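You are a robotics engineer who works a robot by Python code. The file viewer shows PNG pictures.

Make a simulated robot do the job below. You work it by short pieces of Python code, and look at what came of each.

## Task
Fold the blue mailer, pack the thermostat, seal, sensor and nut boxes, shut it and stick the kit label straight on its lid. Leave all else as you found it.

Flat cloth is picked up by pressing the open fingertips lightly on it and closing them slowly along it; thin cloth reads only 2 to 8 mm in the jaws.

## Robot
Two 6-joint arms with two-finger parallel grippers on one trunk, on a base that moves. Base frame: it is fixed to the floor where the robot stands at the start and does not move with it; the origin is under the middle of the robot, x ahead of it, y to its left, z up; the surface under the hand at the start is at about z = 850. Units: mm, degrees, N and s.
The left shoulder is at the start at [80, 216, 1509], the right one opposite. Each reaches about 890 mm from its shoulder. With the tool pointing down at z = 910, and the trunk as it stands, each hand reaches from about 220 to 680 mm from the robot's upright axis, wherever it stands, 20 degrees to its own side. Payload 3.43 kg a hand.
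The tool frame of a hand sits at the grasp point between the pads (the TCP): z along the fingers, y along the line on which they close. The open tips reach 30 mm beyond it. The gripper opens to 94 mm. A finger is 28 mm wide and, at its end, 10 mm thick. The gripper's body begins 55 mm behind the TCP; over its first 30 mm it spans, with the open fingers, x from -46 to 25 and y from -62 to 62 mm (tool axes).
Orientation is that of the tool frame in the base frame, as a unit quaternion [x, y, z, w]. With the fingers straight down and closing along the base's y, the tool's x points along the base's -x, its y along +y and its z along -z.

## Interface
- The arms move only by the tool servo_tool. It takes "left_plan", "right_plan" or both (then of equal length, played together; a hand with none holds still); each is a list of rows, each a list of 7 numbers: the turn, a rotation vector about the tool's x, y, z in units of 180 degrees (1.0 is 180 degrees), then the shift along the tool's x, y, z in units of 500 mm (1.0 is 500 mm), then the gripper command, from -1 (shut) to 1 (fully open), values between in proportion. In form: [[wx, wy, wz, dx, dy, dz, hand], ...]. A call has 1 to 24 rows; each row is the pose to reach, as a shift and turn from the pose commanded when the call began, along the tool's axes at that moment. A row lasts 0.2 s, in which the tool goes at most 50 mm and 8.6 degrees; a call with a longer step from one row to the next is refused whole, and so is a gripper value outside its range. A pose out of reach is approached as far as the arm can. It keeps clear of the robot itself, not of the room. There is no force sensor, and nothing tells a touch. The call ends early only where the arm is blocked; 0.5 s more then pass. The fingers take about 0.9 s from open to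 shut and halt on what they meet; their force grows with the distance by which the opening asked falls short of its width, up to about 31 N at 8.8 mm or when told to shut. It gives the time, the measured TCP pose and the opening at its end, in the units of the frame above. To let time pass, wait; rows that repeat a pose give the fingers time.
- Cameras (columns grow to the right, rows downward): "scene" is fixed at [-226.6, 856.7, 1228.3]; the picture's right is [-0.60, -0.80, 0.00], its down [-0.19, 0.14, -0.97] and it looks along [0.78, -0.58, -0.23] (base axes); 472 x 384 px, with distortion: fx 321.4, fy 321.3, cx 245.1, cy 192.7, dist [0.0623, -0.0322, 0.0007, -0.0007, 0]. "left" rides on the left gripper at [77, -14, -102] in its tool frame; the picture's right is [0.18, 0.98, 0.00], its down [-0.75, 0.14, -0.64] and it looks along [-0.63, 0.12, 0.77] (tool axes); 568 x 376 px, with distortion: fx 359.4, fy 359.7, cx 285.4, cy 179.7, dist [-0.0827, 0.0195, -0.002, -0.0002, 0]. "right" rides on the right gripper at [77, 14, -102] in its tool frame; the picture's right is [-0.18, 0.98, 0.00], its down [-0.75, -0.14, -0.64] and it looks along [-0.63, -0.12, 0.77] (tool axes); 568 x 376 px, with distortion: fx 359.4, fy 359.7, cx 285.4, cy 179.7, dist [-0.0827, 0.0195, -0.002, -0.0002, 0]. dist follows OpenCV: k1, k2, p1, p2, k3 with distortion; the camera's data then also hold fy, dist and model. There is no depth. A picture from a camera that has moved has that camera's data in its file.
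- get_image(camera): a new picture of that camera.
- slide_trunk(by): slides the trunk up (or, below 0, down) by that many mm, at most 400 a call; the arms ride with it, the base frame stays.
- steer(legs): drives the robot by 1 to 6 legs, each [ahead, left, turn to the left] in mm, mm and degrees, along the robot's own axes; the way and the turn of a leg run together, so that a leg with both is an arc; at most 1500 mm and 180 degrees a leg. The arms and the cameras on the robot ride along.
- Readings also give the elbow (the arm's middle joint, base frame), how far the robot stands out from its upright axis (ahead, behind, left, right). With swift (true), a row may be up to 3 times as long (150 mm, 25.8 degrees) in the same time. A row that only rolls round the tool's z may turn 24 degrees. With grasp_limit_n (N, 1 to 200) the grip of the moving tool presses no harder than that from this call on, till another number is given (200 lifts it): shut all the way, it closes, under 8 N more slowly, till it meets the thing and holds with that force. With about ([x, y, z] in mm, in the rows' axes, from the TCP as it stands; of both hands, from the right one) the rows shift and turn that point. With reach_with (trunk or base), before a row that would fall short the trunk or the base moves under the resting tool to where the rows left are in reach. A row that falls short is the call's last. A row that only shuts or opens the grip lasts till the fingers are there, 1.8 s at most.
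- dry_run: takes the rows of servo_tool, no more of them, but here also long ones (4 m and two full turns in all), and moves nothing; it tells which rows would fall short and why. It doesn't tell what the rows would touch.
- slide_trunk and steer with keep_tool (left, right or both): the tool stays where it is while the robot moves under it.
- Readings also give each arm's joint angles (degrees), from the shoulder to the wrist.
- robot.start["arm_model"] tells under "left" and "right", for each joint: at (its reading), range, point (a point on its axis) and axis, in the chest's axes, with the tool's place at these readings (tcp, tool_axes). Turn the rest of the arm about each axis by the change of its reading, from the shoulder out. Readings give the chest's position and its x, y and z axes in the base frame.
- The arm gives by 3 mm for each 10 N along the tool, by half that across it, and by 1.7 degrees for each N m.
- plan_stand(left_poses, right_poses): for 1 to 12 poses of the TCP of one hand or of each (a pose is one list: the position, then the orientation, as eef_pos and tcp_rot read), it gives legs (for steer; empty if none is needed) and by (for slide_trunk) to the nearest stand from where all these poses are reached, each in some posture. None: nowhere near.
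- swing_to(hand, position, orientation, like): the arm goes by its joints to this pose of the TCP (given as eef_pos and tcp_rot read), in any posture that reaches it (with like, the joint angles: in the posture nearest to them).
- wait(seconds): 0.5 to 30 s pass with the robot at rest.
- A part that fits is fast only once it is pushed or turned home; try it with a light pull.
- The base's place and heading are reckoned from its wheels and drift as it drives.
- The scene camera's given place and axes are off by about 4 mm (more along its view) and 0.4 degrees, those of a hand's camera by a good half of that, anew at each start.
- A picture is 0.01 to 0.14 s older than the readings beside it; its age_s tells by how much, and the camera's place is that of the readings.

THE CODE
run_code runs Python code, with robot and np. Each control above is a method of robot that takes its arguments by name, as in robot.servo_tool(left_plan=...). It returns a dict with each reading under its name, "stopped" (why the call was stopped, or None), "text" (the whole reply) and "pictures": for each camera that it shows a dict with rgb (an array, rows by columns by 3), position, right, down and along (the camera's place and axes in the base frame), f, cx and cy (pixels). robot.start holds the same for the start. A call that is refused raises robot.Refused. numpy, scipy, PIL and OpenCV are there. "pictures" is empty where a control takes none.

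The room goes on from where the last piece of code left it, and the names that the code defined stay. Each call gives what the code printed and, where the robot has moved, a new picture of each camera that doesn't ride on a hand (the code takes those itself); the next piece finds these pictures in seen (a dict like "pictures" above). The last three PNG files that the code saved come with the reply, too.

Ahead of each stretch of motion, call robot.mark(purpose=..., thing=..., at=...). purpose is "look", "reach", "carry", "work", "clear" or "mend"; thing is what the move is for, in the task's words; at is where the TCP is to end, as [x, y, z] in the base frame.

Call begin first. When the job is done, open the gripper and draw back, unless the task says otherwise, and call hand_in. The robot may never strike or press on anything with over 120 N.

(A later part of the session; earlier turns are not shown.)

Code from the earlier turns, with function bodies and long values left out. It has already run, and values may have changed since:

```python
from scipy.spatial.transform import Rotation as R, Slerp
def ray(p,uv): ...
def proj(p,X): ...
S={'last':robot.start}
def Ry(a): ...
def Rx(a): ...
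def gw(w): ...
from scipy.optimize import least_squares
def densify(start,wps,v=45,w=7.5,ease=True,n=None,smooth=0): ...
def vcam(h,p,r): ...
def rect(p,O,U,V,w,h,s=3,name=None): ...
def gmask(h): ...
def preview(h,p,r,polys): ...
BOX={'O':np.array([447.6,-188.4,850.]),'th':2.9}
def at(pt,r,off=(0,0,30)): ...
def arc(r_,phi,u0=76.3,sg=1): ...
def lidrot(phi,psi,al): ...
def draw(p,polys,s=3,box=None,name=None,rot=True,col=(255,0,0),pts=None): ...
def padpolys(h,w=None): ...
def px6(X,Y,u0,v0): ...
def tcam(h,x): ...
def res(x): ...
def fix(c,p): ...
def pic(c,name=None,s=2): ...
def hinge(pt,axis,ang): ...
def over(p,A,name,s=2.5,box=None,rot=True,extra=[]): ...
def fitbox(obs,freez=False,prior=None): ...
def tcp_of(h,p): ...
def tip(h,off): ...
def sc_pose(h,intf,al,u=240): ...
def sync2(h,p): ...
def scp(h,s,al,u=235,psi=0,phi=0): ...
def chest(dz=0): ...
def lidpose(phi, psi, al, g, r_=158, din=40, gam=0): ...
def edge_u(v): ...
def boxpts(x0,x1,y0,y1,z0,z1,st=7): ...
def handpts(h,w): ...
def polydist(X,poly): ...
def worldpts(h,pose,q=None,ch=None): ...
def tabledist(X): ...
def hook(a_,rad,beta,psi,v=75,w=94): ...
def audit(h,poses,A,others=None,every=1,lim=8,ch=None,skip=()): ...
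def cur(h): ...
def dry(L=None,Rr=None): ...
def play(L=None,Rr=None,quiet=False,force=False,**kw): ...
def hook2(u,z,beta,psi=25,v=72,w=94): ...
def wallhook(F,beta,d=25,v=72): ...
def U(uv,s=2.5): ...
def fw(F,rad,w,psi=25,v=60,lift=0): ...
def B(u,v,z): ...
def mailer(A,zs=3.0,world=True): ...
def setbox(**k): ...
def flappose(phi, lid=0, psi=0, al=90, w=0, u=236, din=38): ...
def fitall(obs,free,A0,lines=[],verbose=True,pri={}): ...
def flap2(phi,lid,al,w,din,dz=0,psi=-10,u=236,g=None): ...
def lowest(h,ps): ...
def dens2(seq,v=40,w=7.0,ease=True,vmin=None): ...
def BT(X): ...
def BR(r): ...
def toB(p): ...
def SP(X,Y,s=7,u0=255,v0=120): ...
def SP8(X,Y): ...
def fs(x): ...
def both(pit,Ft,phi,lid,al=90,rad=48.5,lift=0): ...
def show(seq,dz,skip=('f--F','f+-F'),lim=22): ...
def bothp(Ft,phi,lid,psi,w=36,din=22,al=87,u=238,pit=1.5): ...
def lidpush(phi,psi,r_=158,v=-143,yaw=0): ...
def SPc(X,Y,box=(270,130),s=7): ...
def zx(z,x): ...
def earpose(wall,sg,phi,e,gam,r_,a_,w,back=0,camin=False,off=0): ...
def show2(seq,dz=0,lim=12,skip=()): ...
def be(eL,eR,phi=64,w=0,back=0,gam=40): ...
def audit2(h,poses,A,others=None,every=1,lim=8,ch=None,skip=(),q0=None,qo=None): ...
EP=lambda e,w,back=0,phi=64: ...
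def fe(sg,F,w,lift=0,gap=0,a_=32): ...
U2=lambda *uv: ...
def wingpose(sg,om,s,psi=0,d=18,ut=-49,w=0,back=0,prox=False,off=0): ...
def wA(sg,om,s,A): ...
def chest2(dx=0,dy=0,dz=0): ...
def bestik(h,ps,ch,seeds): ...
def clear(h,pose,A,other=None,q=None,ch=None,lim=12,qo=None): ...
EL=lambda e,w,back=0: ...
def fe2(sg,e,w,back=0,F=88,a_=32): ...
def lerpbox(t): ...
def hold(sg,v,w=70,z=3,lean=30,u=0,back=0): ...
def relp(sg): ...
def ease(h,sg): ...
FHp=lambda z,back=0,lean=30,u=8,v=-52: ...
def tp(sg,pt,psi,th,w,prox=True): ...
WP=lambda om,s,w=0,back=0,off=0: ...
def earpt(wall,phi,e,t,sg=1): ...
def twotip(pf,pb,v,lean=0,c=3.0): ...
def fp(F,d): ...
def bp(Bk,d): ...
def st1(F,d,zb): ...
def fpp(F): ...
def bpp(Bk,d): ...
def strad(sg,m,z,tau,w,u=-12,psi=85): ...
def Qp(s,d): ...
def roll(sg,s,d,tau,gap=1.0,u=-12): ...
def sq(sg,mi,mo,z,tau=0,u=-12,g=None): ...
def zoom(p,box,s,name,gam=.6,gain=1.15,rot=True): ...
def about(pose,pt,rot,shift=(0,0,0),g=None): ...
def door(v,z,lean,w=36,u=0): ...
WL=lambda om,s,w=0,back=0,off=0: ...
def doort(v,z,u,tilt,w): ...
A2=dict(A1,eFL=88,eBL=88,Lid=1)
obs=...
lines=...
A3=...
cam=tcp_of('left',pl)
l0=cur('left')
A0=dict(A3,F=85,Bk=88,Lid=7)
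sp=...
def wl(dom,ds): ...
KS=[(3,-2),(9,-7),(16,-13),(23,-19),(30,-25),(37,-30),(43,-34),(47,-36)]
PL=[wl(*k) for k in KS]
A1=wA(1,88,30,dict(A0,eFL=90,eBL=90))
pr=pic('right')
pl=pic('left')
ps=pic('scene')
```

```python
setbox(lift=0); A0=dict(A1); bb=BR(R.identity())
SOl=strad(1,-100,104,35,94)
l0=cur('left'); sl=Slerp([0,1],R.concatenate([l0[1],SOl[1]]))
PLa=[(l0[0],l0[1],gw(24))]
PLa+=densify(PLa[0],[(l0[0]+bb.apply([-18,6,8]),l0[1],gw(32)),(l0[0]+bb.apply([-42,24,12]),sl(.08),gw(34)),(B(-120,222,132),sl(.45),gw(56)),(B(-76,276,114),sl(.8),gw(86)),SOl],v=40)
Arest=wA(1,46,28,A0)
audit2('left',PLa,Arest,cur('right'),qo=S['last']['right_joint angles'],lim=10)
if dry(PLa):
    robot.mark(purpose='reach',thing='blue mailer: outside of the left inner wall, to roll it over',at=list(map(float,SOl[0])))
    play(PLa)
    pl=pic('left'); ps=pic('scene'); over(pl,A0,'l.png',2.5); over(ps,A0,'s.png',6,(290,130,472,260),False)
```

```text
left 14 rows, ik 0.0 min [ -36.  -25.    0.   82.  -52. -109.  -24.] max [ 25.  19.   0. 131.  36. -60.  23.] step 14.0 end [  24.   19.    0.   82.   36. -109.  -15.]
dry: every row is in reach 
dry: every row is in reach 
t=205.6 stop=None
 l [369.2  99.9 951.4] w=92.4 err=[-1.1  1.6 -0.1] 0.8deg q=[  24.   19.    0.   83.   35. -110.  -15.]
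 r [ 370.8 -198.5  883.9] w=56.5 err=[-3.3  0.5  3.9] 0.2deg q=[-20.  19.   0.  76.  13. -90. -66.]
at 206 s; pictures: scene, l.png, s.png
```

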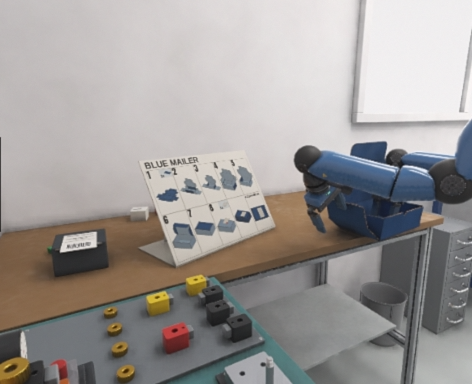

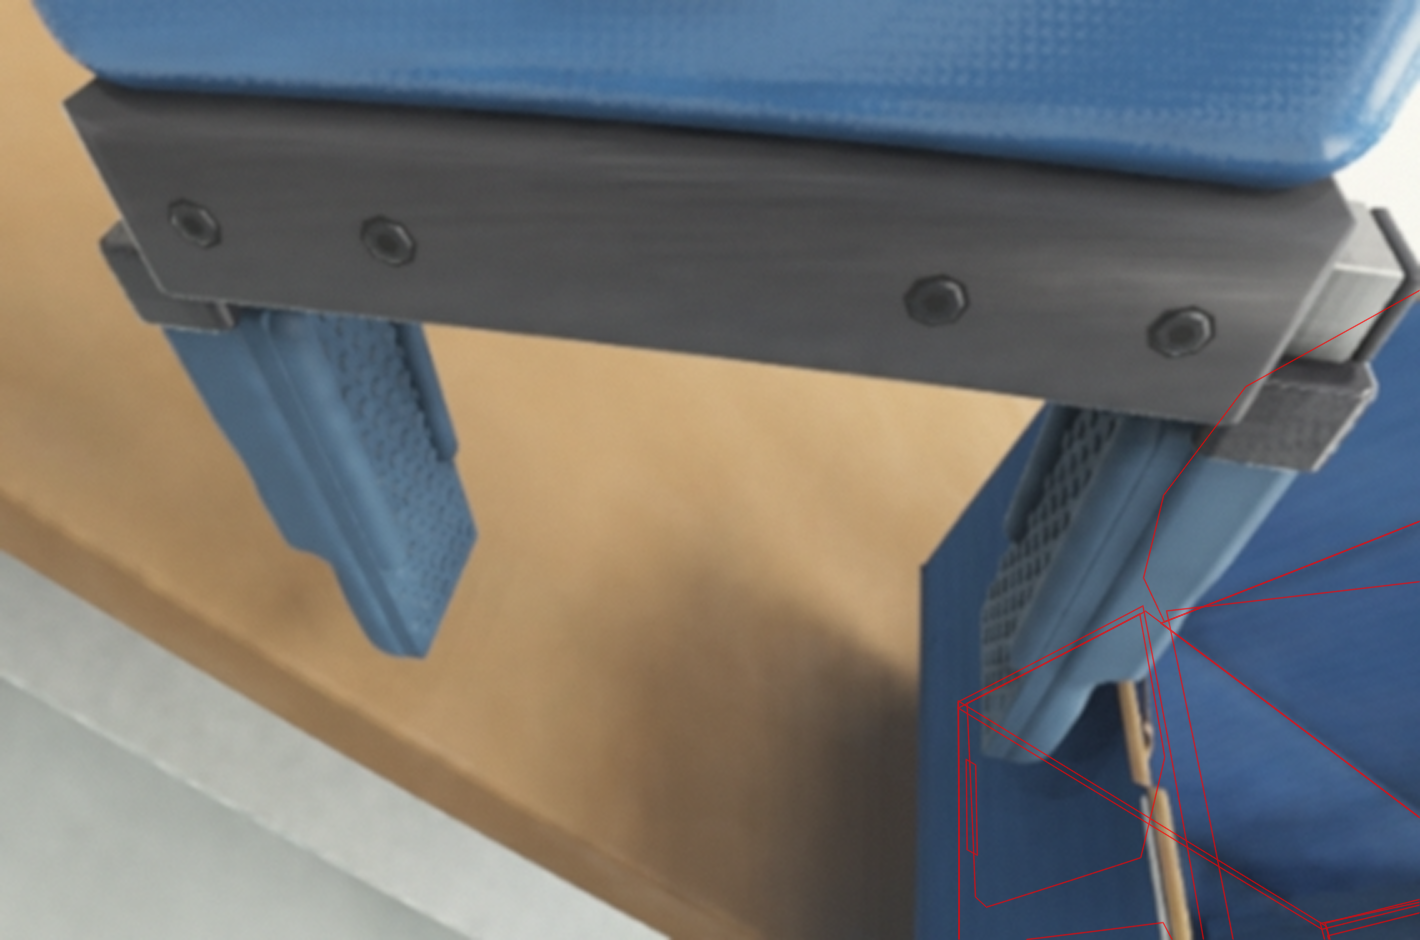

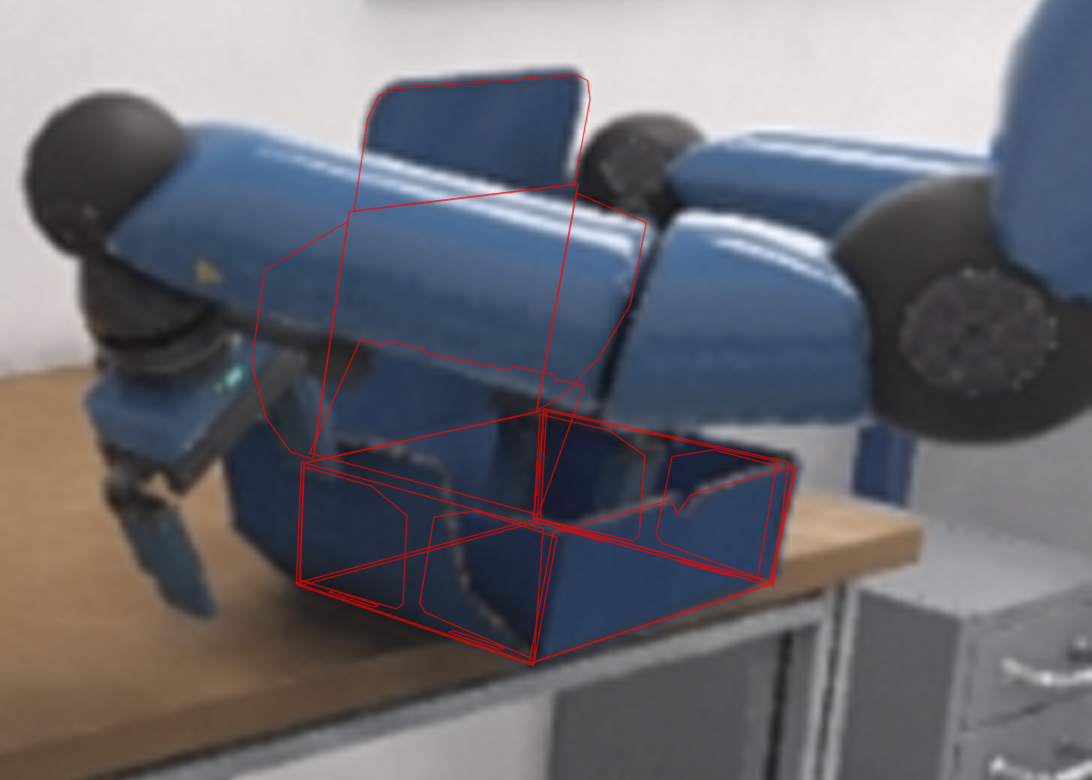

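```python
import inspect
print(A0); print(BOX)
pl=pic('left','l.png',2.5); pr=pic('right','r.png',2.5); ps=pic('scene','s.png',2.5)
```

```text
{'Bk': 88, 'Lid': 7, 'F': 85, 'FlR': 10, 'eBR': 90, 'eBL': 90, 'eFL': 90, 'eFR': 90, 'oR': 90, 's1R': 90, 's2R': 90, 'oL': 88, 's1L': 15.0, 's2L': 15.0}
{'O': array([ 371.6, -173.7,  850. ]), 'th': -2.8075768236374667, 'pit': 0.0, 'lift': 0.0, 'rol': 0.0}
at 206 s; pictures: l.png, r.png, s.png
```

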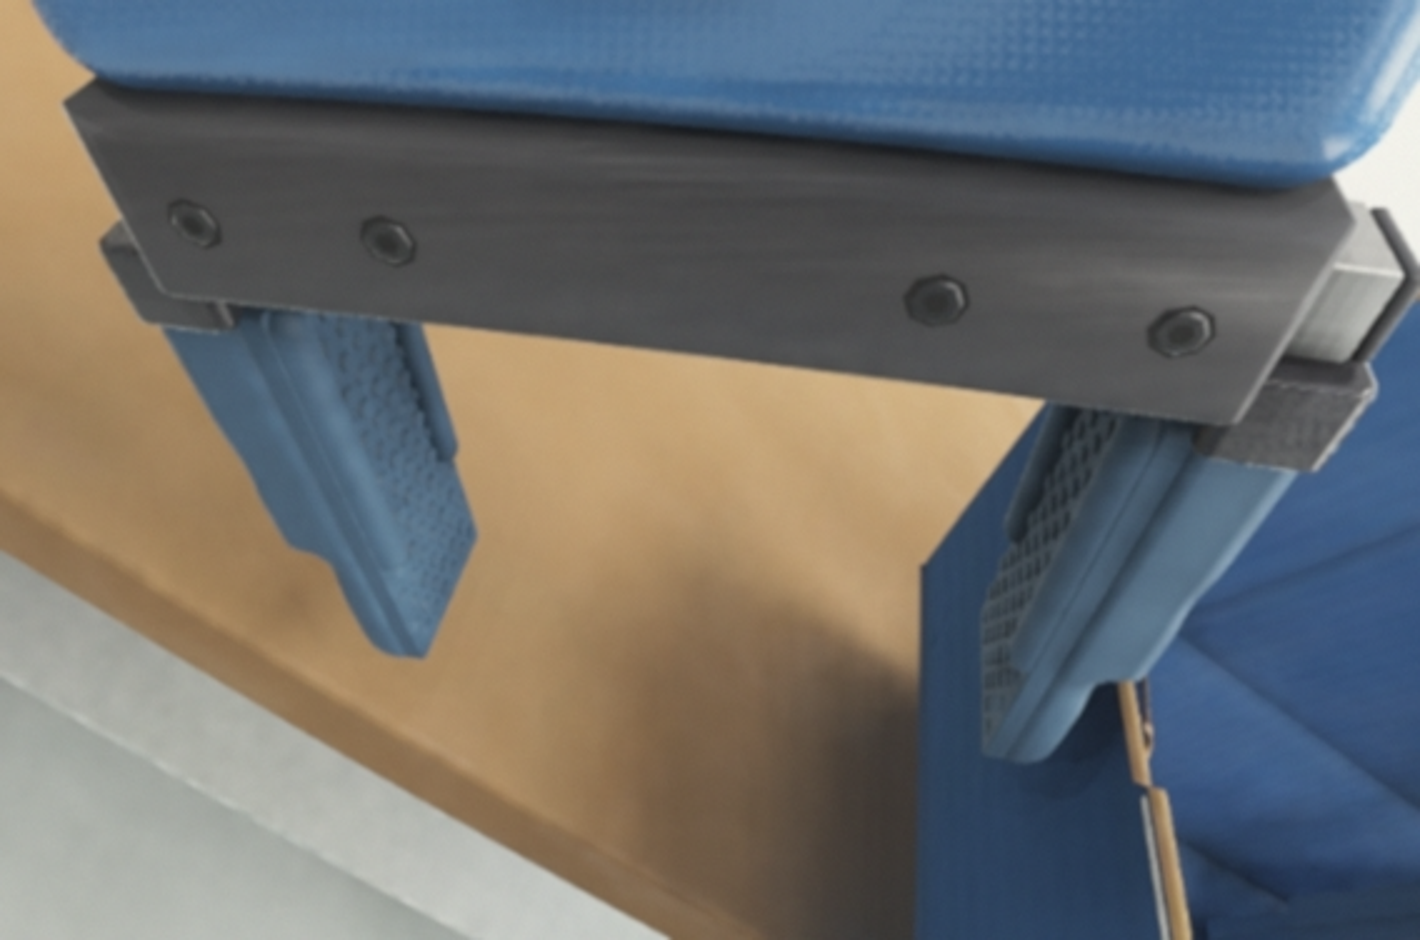

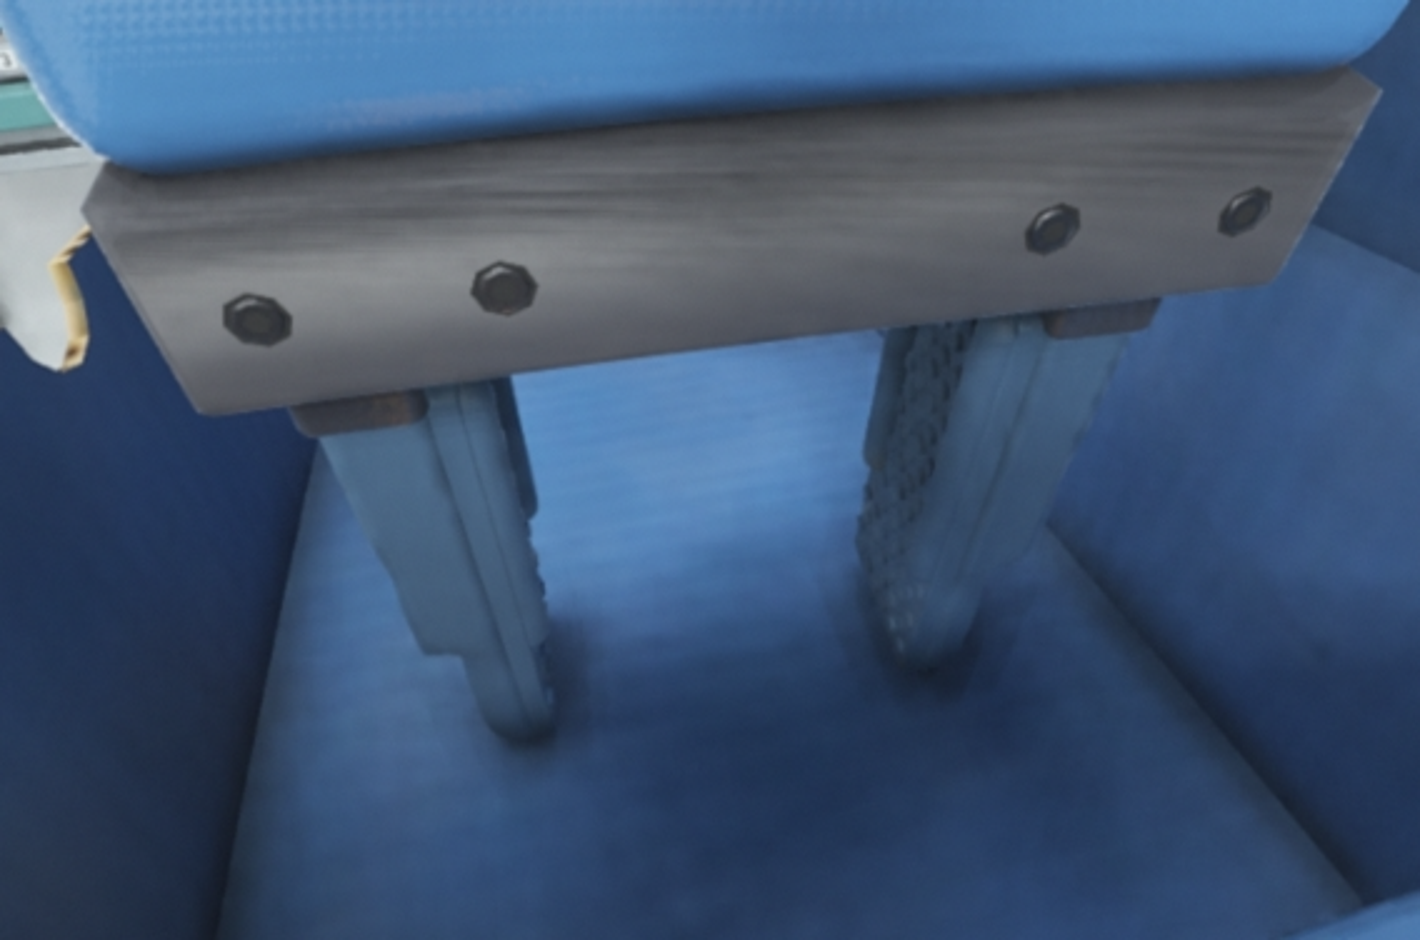

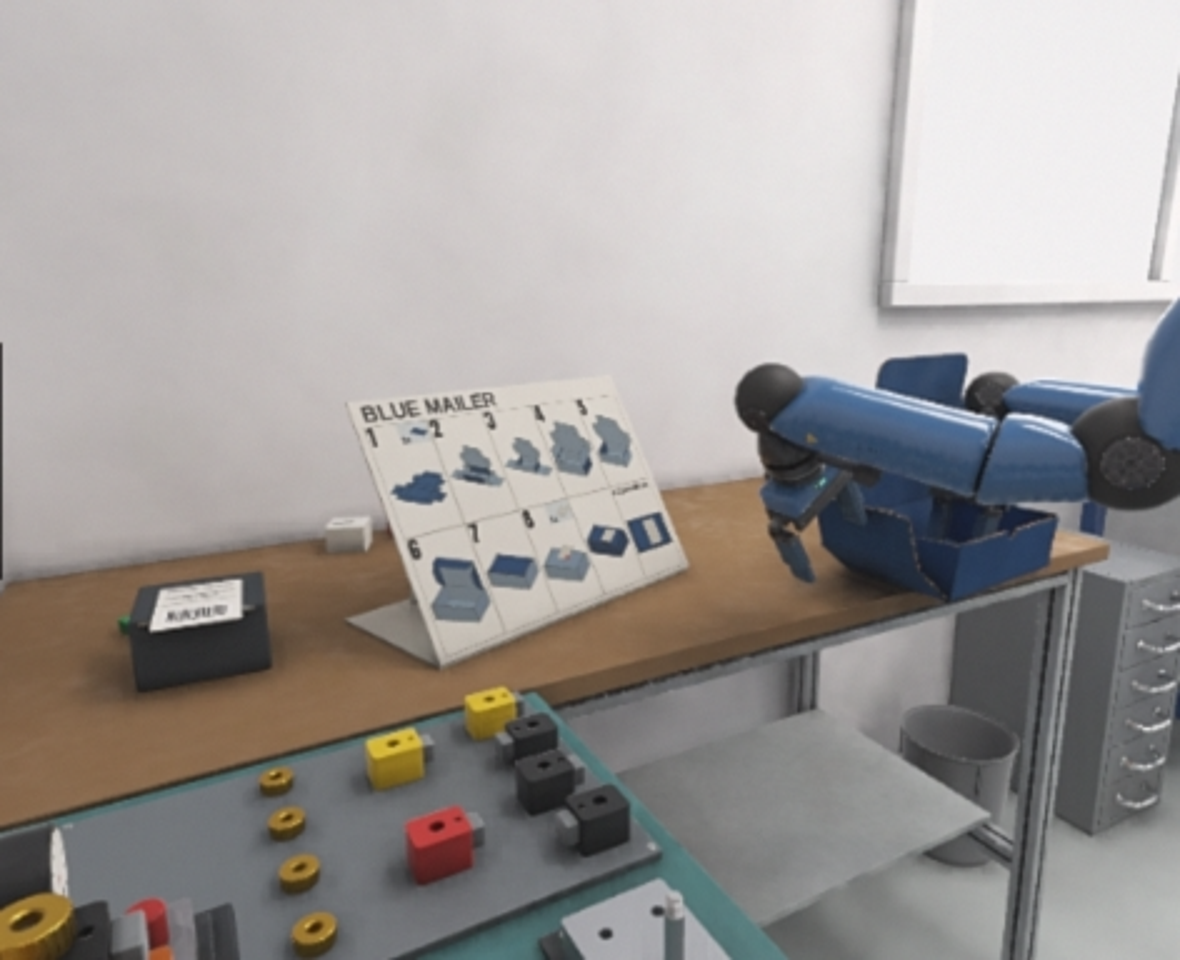

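```python
A1=wA(1,40,38,A0)
over(pl,A1,'l.png'); 
zoom(ps,(300,130,450,250),8,'s.png')
```

```text
at 206 s; pictures: l.png, s.png
```

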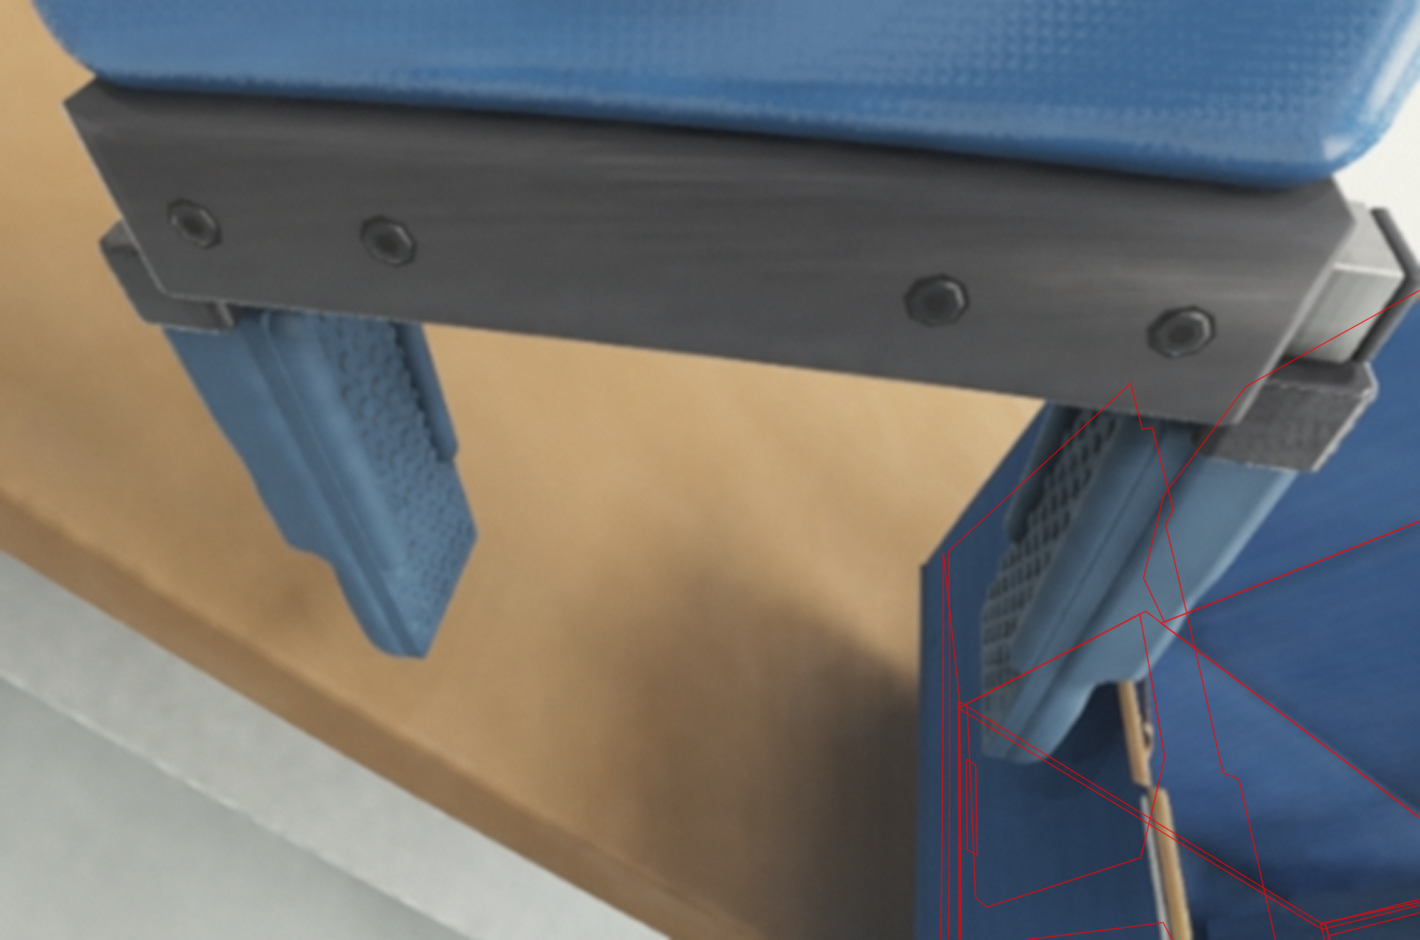

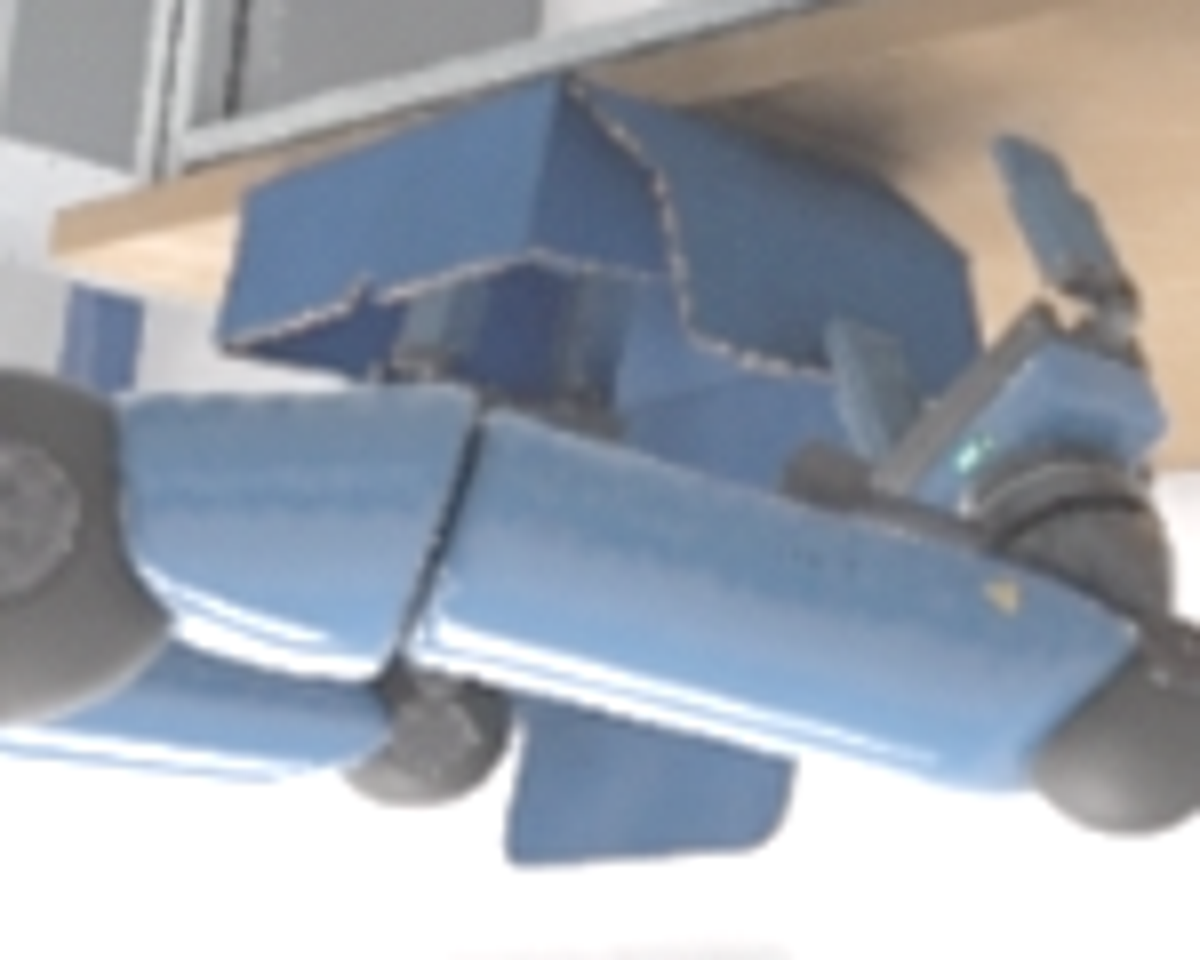

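```python
sync2('left',pl)
_A=dict(A1)
def fit_w(x):
    A=wA(1,x[0],x[1],A0); M=mailer(A,zs=0)
    out=list(proj(pl,M['oL'][2])[0]-np.ravel(U((922,567))))
    for uv,k,i,j in [((918,930),'oL',2,3),((1120,690),'iL',2,11),((1140,780),'iL',2,11)]:
        d=ray(pl,U(uv))[0]; n=np.cross(M[k][i]-pl['position'],M[k][j]-pl['position']); out.append(360*d@n/np.linalg.norm(n))
    return out
s=least_squares(fit_w,[40,38]); print(s.x,s.fun)
A1=wA(1,s.x[0],s.x[1],A0)
over(pl,A1,'l.png')
draw(ps,list(mailer(A1).values()),8,(300,130,450,250),'s.png',rot=False)
print(np.round(mailer(A1,world=False)['FlL'])); print(np.round(mailer(A1,world=False)['iL']))
zoom(pl,(0,0,220,240),5,'z.png')
```

```text
reading vs picture [-0.3  0.1 -1.2] [0.1 0.1 0. ]
[38.3 31.9] [-0.9  5.4 -1.1  1.1 -1. ]
[[ 77. 107.  77.]
 [ 77. 128.  85.]
 [ 75. 153. 109.]
 [ 72. 171. 143.]
 [ 67. 171. 197.]
 [ 65. 107. 218.]]
[[-73. 178.  54.]
 [ 73. 178.  54.]
 [ 70. 202. 122.]
 [ 54. 202. 122.]
 [ 52. 203. 125.]
 [ 28. 203. 125.]
 [ 26. 202. 122.]
 [-26. 202. 122.]
 [-28. 203. 125.]
 [-52. 203. 125.]
 [-54. 202. 122.]
 [-70. 202. 122.]]
at 206 s; pictures: l.png, s.png, z.png
```

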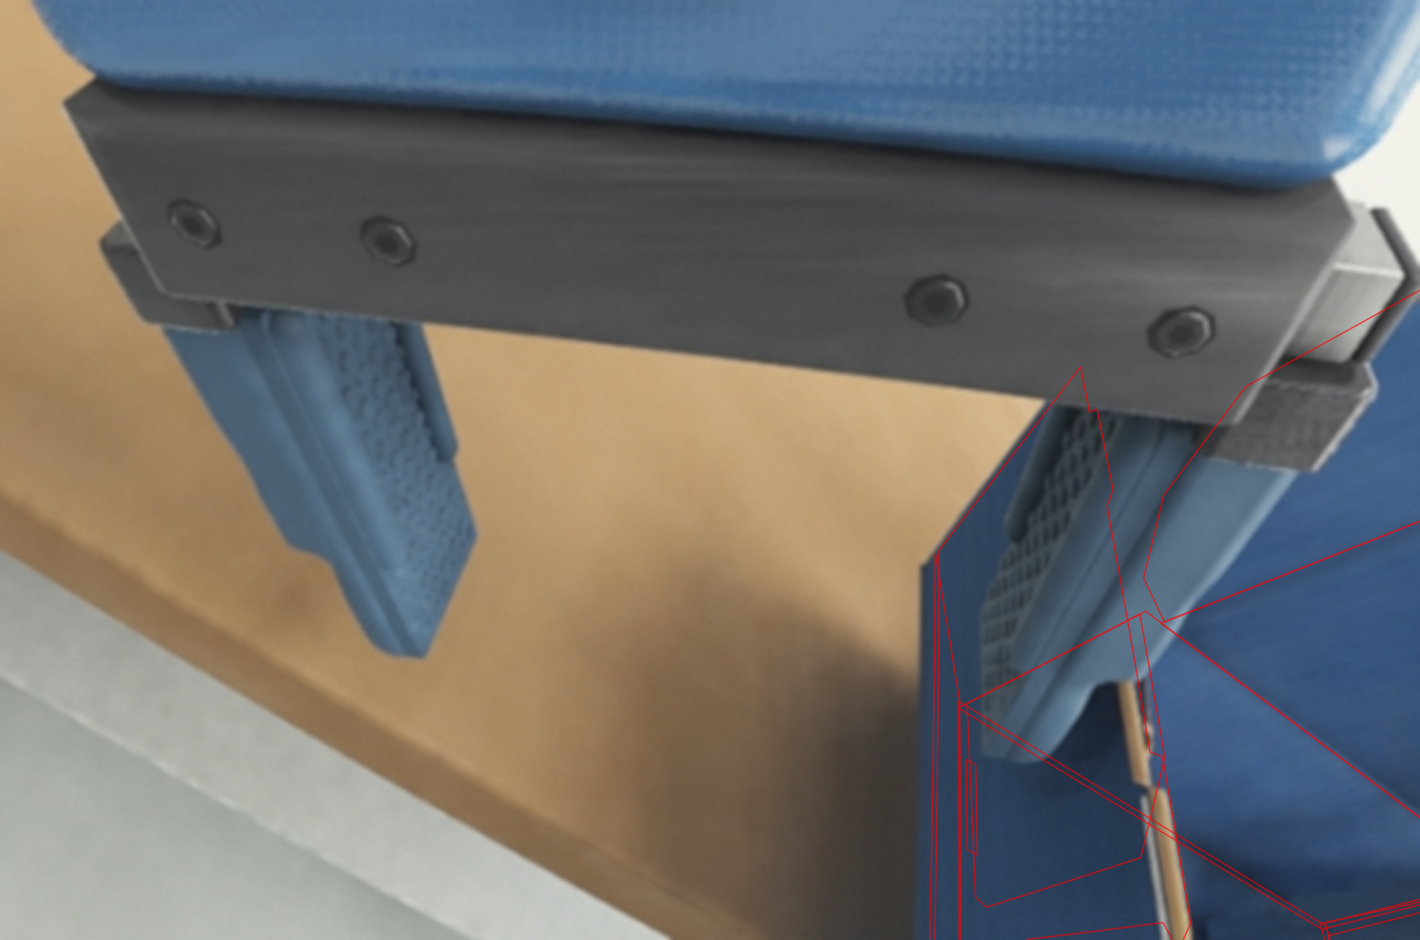

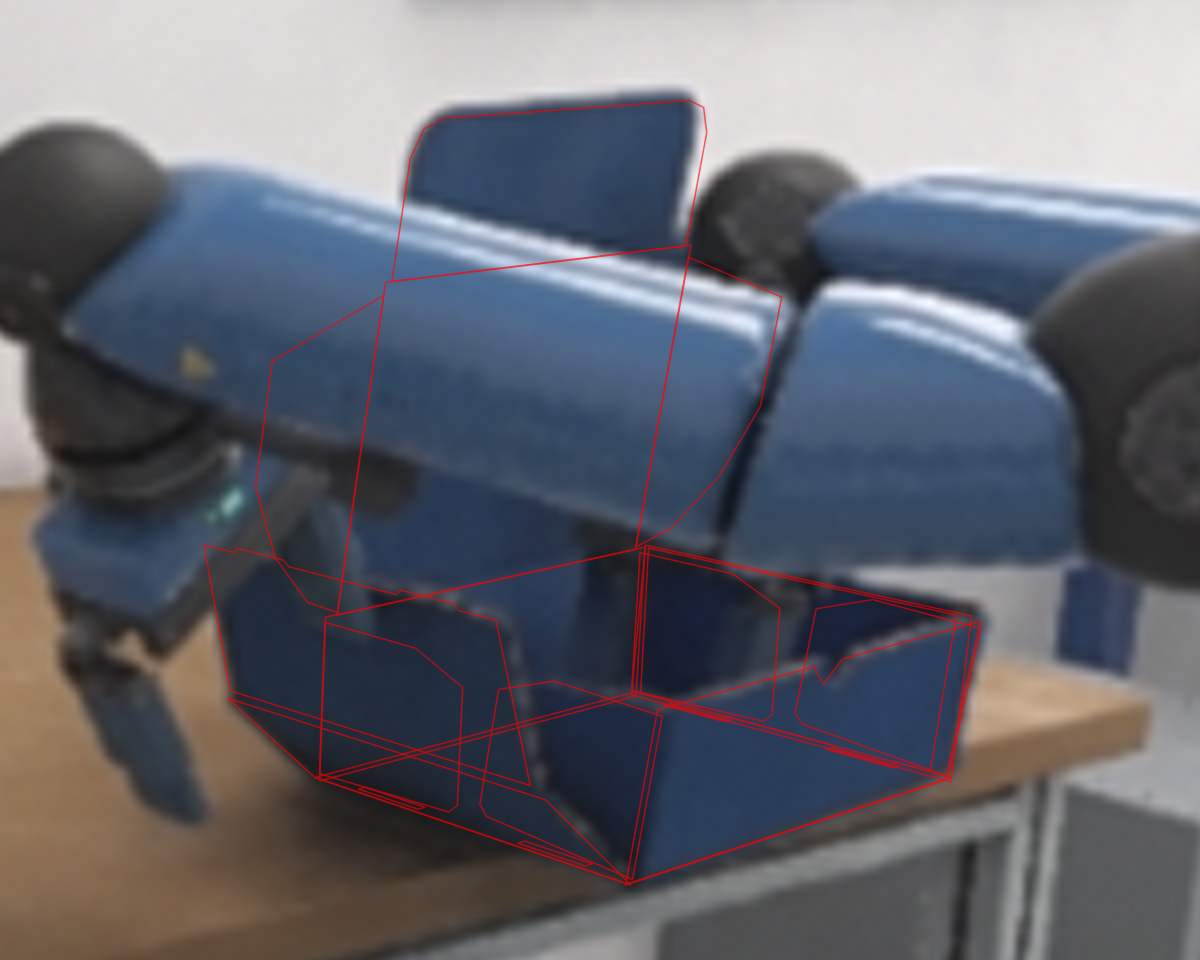

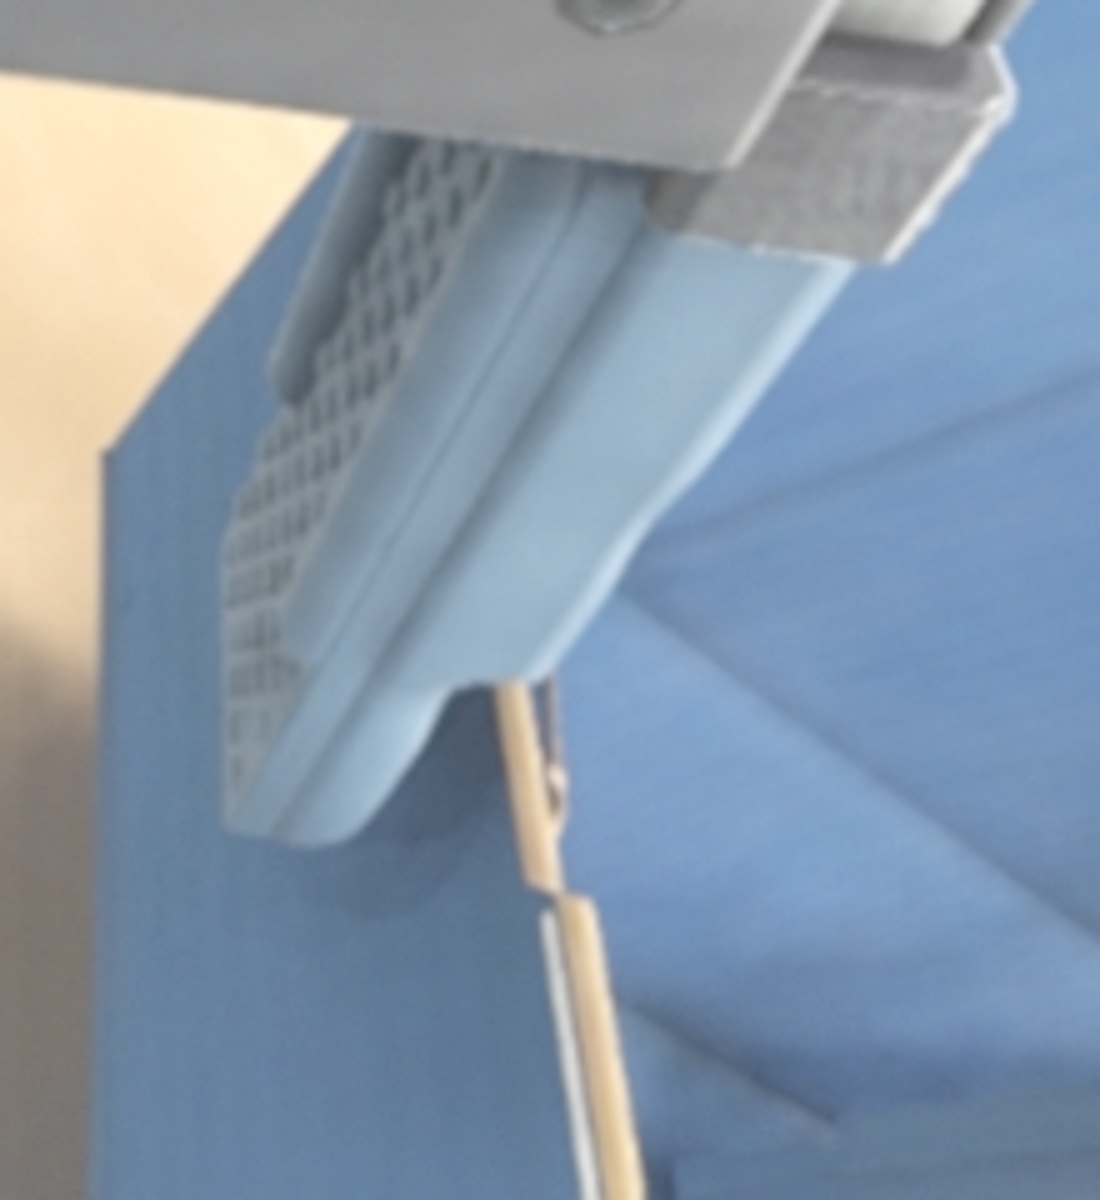

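```python
A0=dict(A1)
print(np.round(toB(cur('right')[0])), np.round(tip('right',(0,33,30))),np.round(tip('right',(0,-33,30))))
RH=about(cur('right'),(44,-40,3),Ry(3.0))
print(np.round(toB(RH[0])), np.round(toB(RH[0]+RH[1].apply((0,0,-100)))))
push=[strad(1,m-8,z-5,35,94) for m,z in [(-70,108),(-40,112),(-5,110),(22,104)]]
rl=[roll(1,s,47,t,2.0) for s,t in [(58,35),(68,34),(78,32)]]
seq=[(k,RH) for k in push+rl]
PL,PR=dens2(seq,v=22,w=6)
print(len(PL))
for k in PL: print(np.round(toB(k[0])),round((k[2]+1)*47))
Ax=dict(wA(1,90,60,A0),Lid=0)
audit2('left',PL,Ax,others=PR,skip=('fing','tip'))
print([k for k in worldpts('left',cur('left')).keys()])
```

```text
[  4. -25.  30.] [-32. -17.   5.] [ 34. -18.   5.]
[  5. -25.  32.] [ 10. -49. 129.]
13
[-15. 261. 101.] 94
[-15. 250. 101.] 94
[-15. 235. 103.] 94
[-15. 220. 105.] 94
[-15. 202. 104.] 94
[-15. 185. 103.] 94
[-15. 171. 100.] 94
[-15. 158.  97.] 94
[-15. 143. 103.] 82
[-15. 128. 110.] 70
[-15. 113. 117.] 58
[-15. 110. 109.] 63
[-15. 108. 101.] 65
   l 7 [-15. 158.  97.]  ['f--iL 7']
   l 8 [-15. 143. 103.]  ['f--iL 5']
   l 9 [-15. 128. 110.]  ['f--iL 3']
   l 10 [-15. 113. 117.]  ['f+-eFL 5', 'f+-oL 3', 'f--iL 1']
   l 11 [-15. 110. 109.]  ['f+-eFL 4', 'f+-oL 3', 'f--iL 0']
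   l 12 [-15. 108. 101.]  ['f+-eBL 7', 'f+-eFL 4', 'f+-oL 3', 'f--iL 0']
left 13 rows, ik 0.0 min [   3.   12.    0.   83.   33. -109.  -14.] max [  23.   19.    0.   95.   36. -101.    4.] step 2.0 end [   3.   12.    0.   93.   33. -101.    4.]
['f+', 'f-', 'body', 'wrist', 'cam']
at 206 s; pictures: none, as the robot has not moved
```

```python
def lead(PL,n=1):
    G=[k[2] for k in PL]; G=G[n:]+[G[-1]]*n
    return [(k[0],k[1],g) for k,g in zip(PL,G)]
robot.mark(purpose='work',thing='blue mailer: left side wall',at=PL[-1][0].tolist())
r=play(lead(PL),PR)
pl=pic('left'); pr=pic('right','r.png',2); ps=pic('scene')
A1=dict(wA(1,90,78,A0),Lid=0)
over(pl,A1,'l.png'); zoom(ps,(300,130,450,250),7,'s.png',rot=False)
```

```text
dry: every row is in reach 
t=208.6 stop=None
 l [364.1 -66.  952.2] w=64.9 err=[ 1.9 -0.7  1.2] 0.5deg q=[   3.   12.    0.   94.   33. -101.    5.]
 r [ 372.6 -198.5  887.5] w=55.8 err=[-3.   0.6  5.4] 0.7deg q=[-19.  21.   0.  74.  14. -91. -66.]
at 209 s; pictures: scene, r.png, l.png, s.png
```

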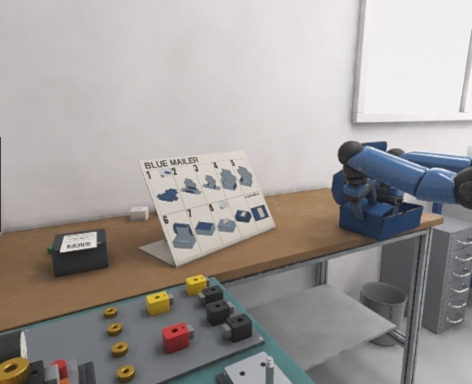

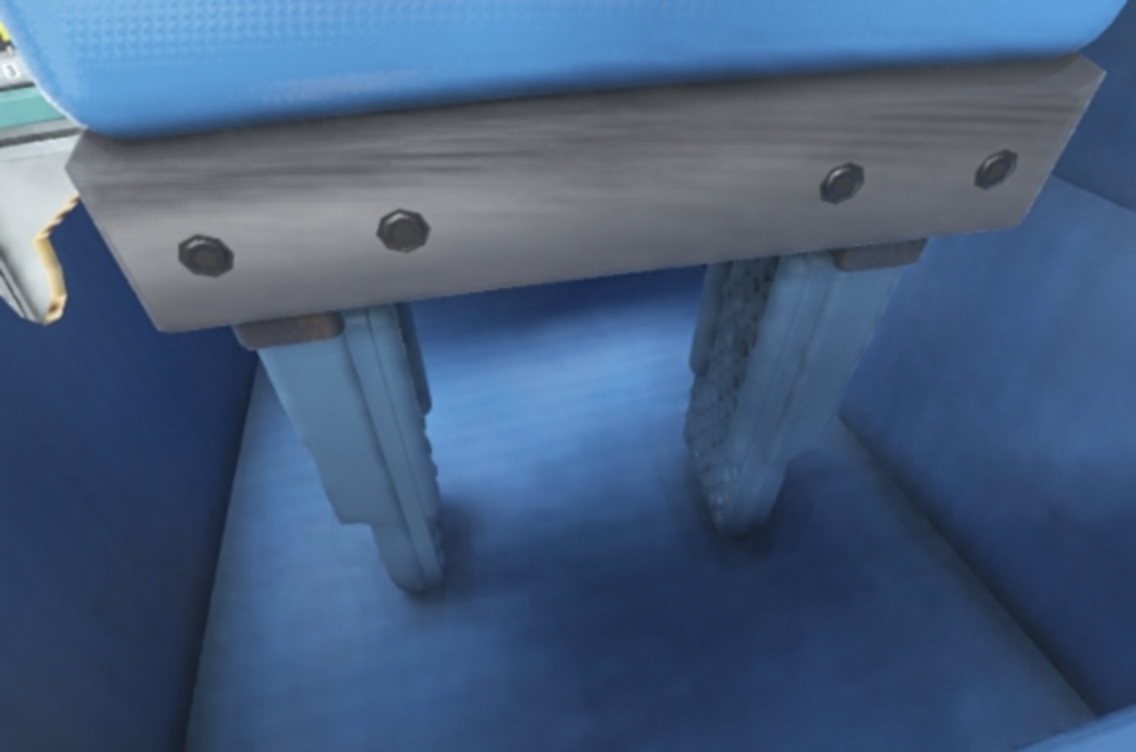

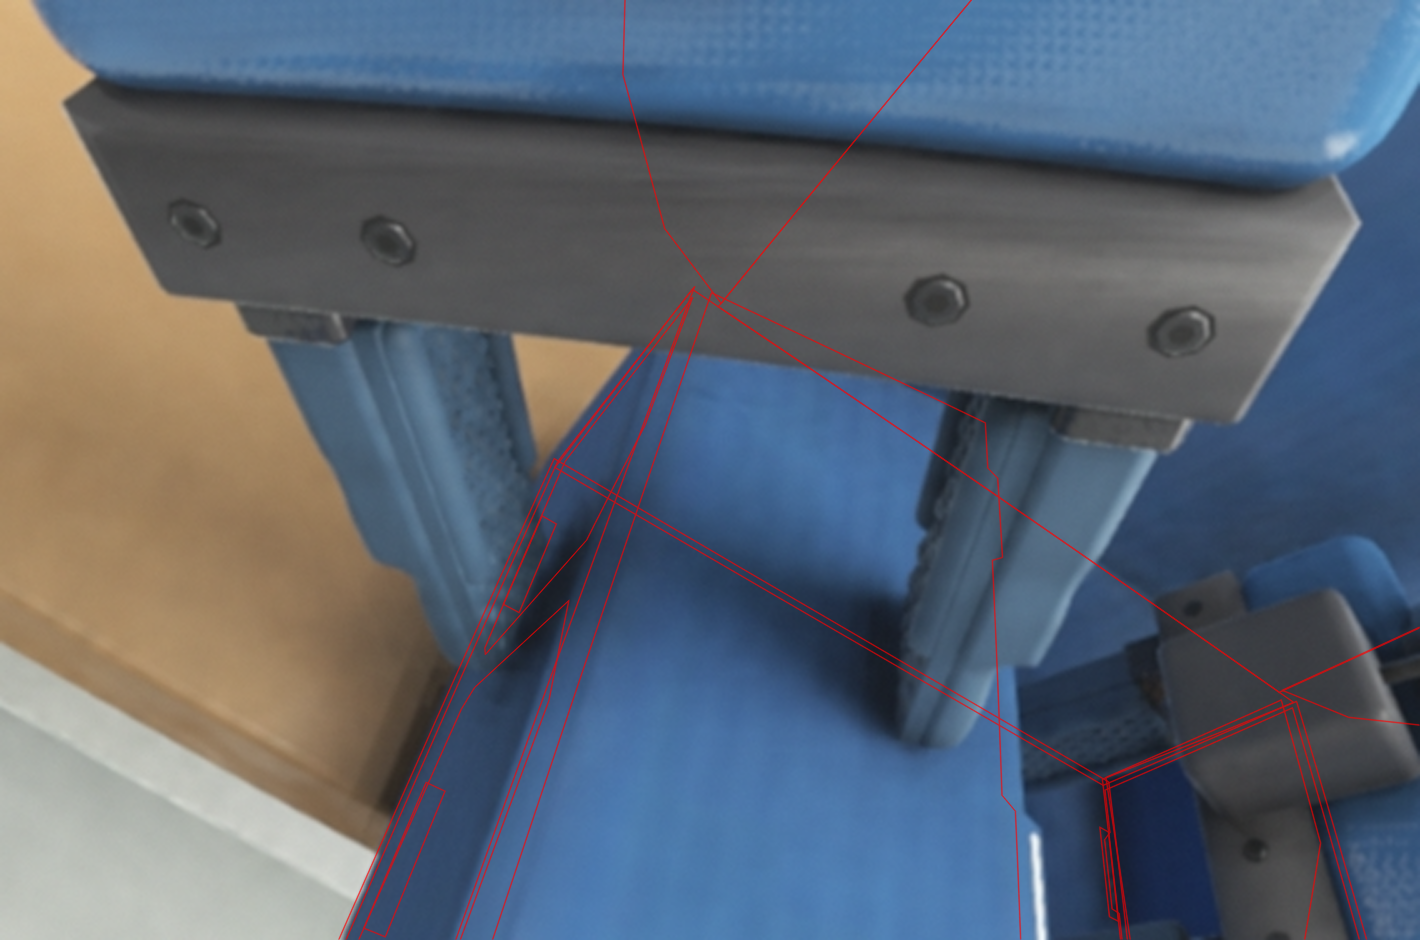

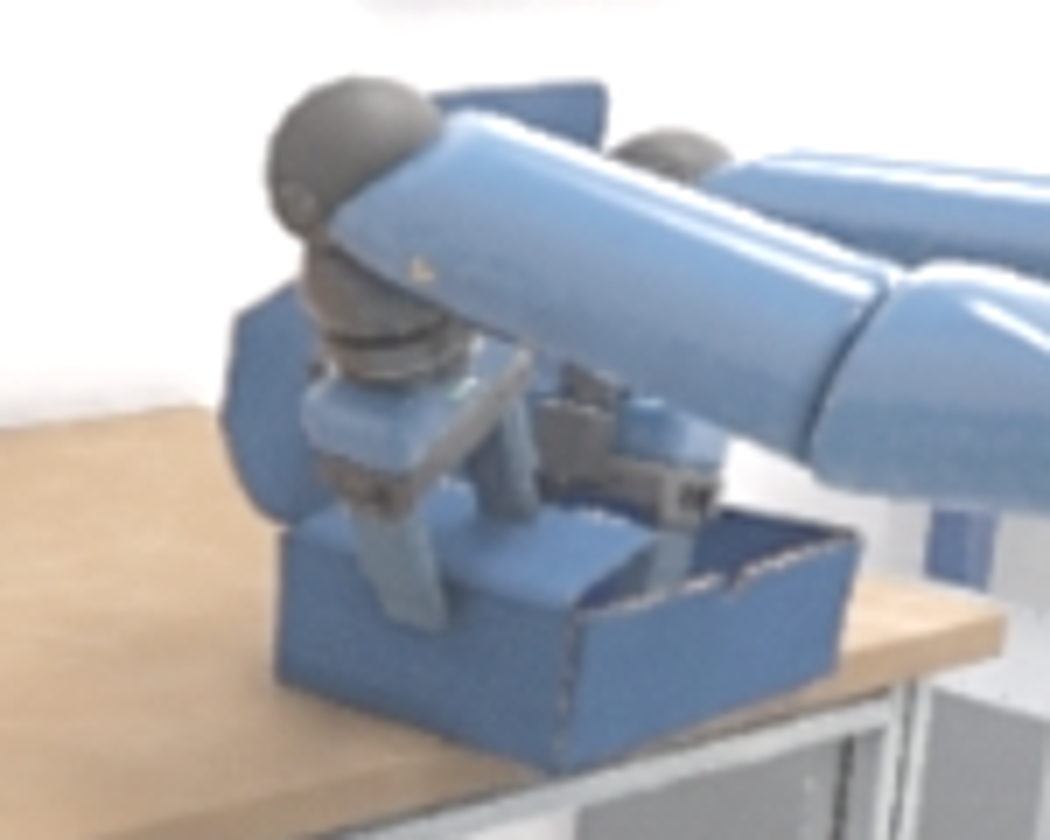

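```python
A0=dict(A1)
rl=[roll(1,s,47,t,2.0) for s,t in [(88,29),(98,25),(108,21),(120,15),(133,10)]]+[roll(1,142,52,4,3.5),sq(1,42,-7,17,-2),sq(1,35,-9,10,-5)]
PL=densify(cur('left'),rl,v=12,w=5,ease=False)
for k in PL: print(np.round(toB(k[0])),round((k[2]+1)*47))
Ax=dict(wA(1,90,180,A0),Lid=0)
audit2('left',PL,Ax,others=cur('right'),skip=('f+-o','f+-e','f--i'))
```

```text
[-15. 105.  92.] 64
[-15. 103.  85.] 61
[-15. 102.  80.] 56
[-15. 101.  75.] 50
[-15. 101.  70.] 46
[-15. 100.  64.] 46
[-15.  98.  52.] 48
[-15. 100.  42.] 44
   l 6 [-15.  98.  52.]  ['body-OTHER 28']
   l 7 [-15. 100.  42.]  ['f--base 7', 'body-OTHER 25']
left 8 rows, ik 0.0 min [ -15.   12.    0.   87.   -6. -100.    5.] max [  0.  13.   0.  94.  28. -96.  12.] step 5.0 end [-15.  13.   0.  87.  -6. -96.  12.]
at 209 s; pictures: none, as the robot has not moved
```

```python
robot.mark(purpose='work',thing='blue mailer: left side wall',at=PL[-1][0].tolist())
r=play(lead(PL),None)
pl=pic('left'); pr=pic('right','r.png',2); ps=pic('scene')
A1=dict(wA(1,90,158,A0),Lid=0,s1L=110,s2L=48)
over(pl,A1,'l.png'); zoom(pl,(130,0,420,240),4,'z.png')
```

```text
dry: every row is in reach 
t=210.8 stop=None
 l [362.7 -71.1 892. ] w=44.5 err=[0.8 1.7 0.3] 0.4deg q=[-15.  13.   0.  87.  -6. -96.  12.]
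 r [ 372.7 -198.7  887.5] w=55.8 err=[-2.9  0.4  5.4] 0.7deg q=[-19.  21.   0.  74.  14. -91. -66.]
at 211 s; pictures: scene, r.png, l.png, z.png
```

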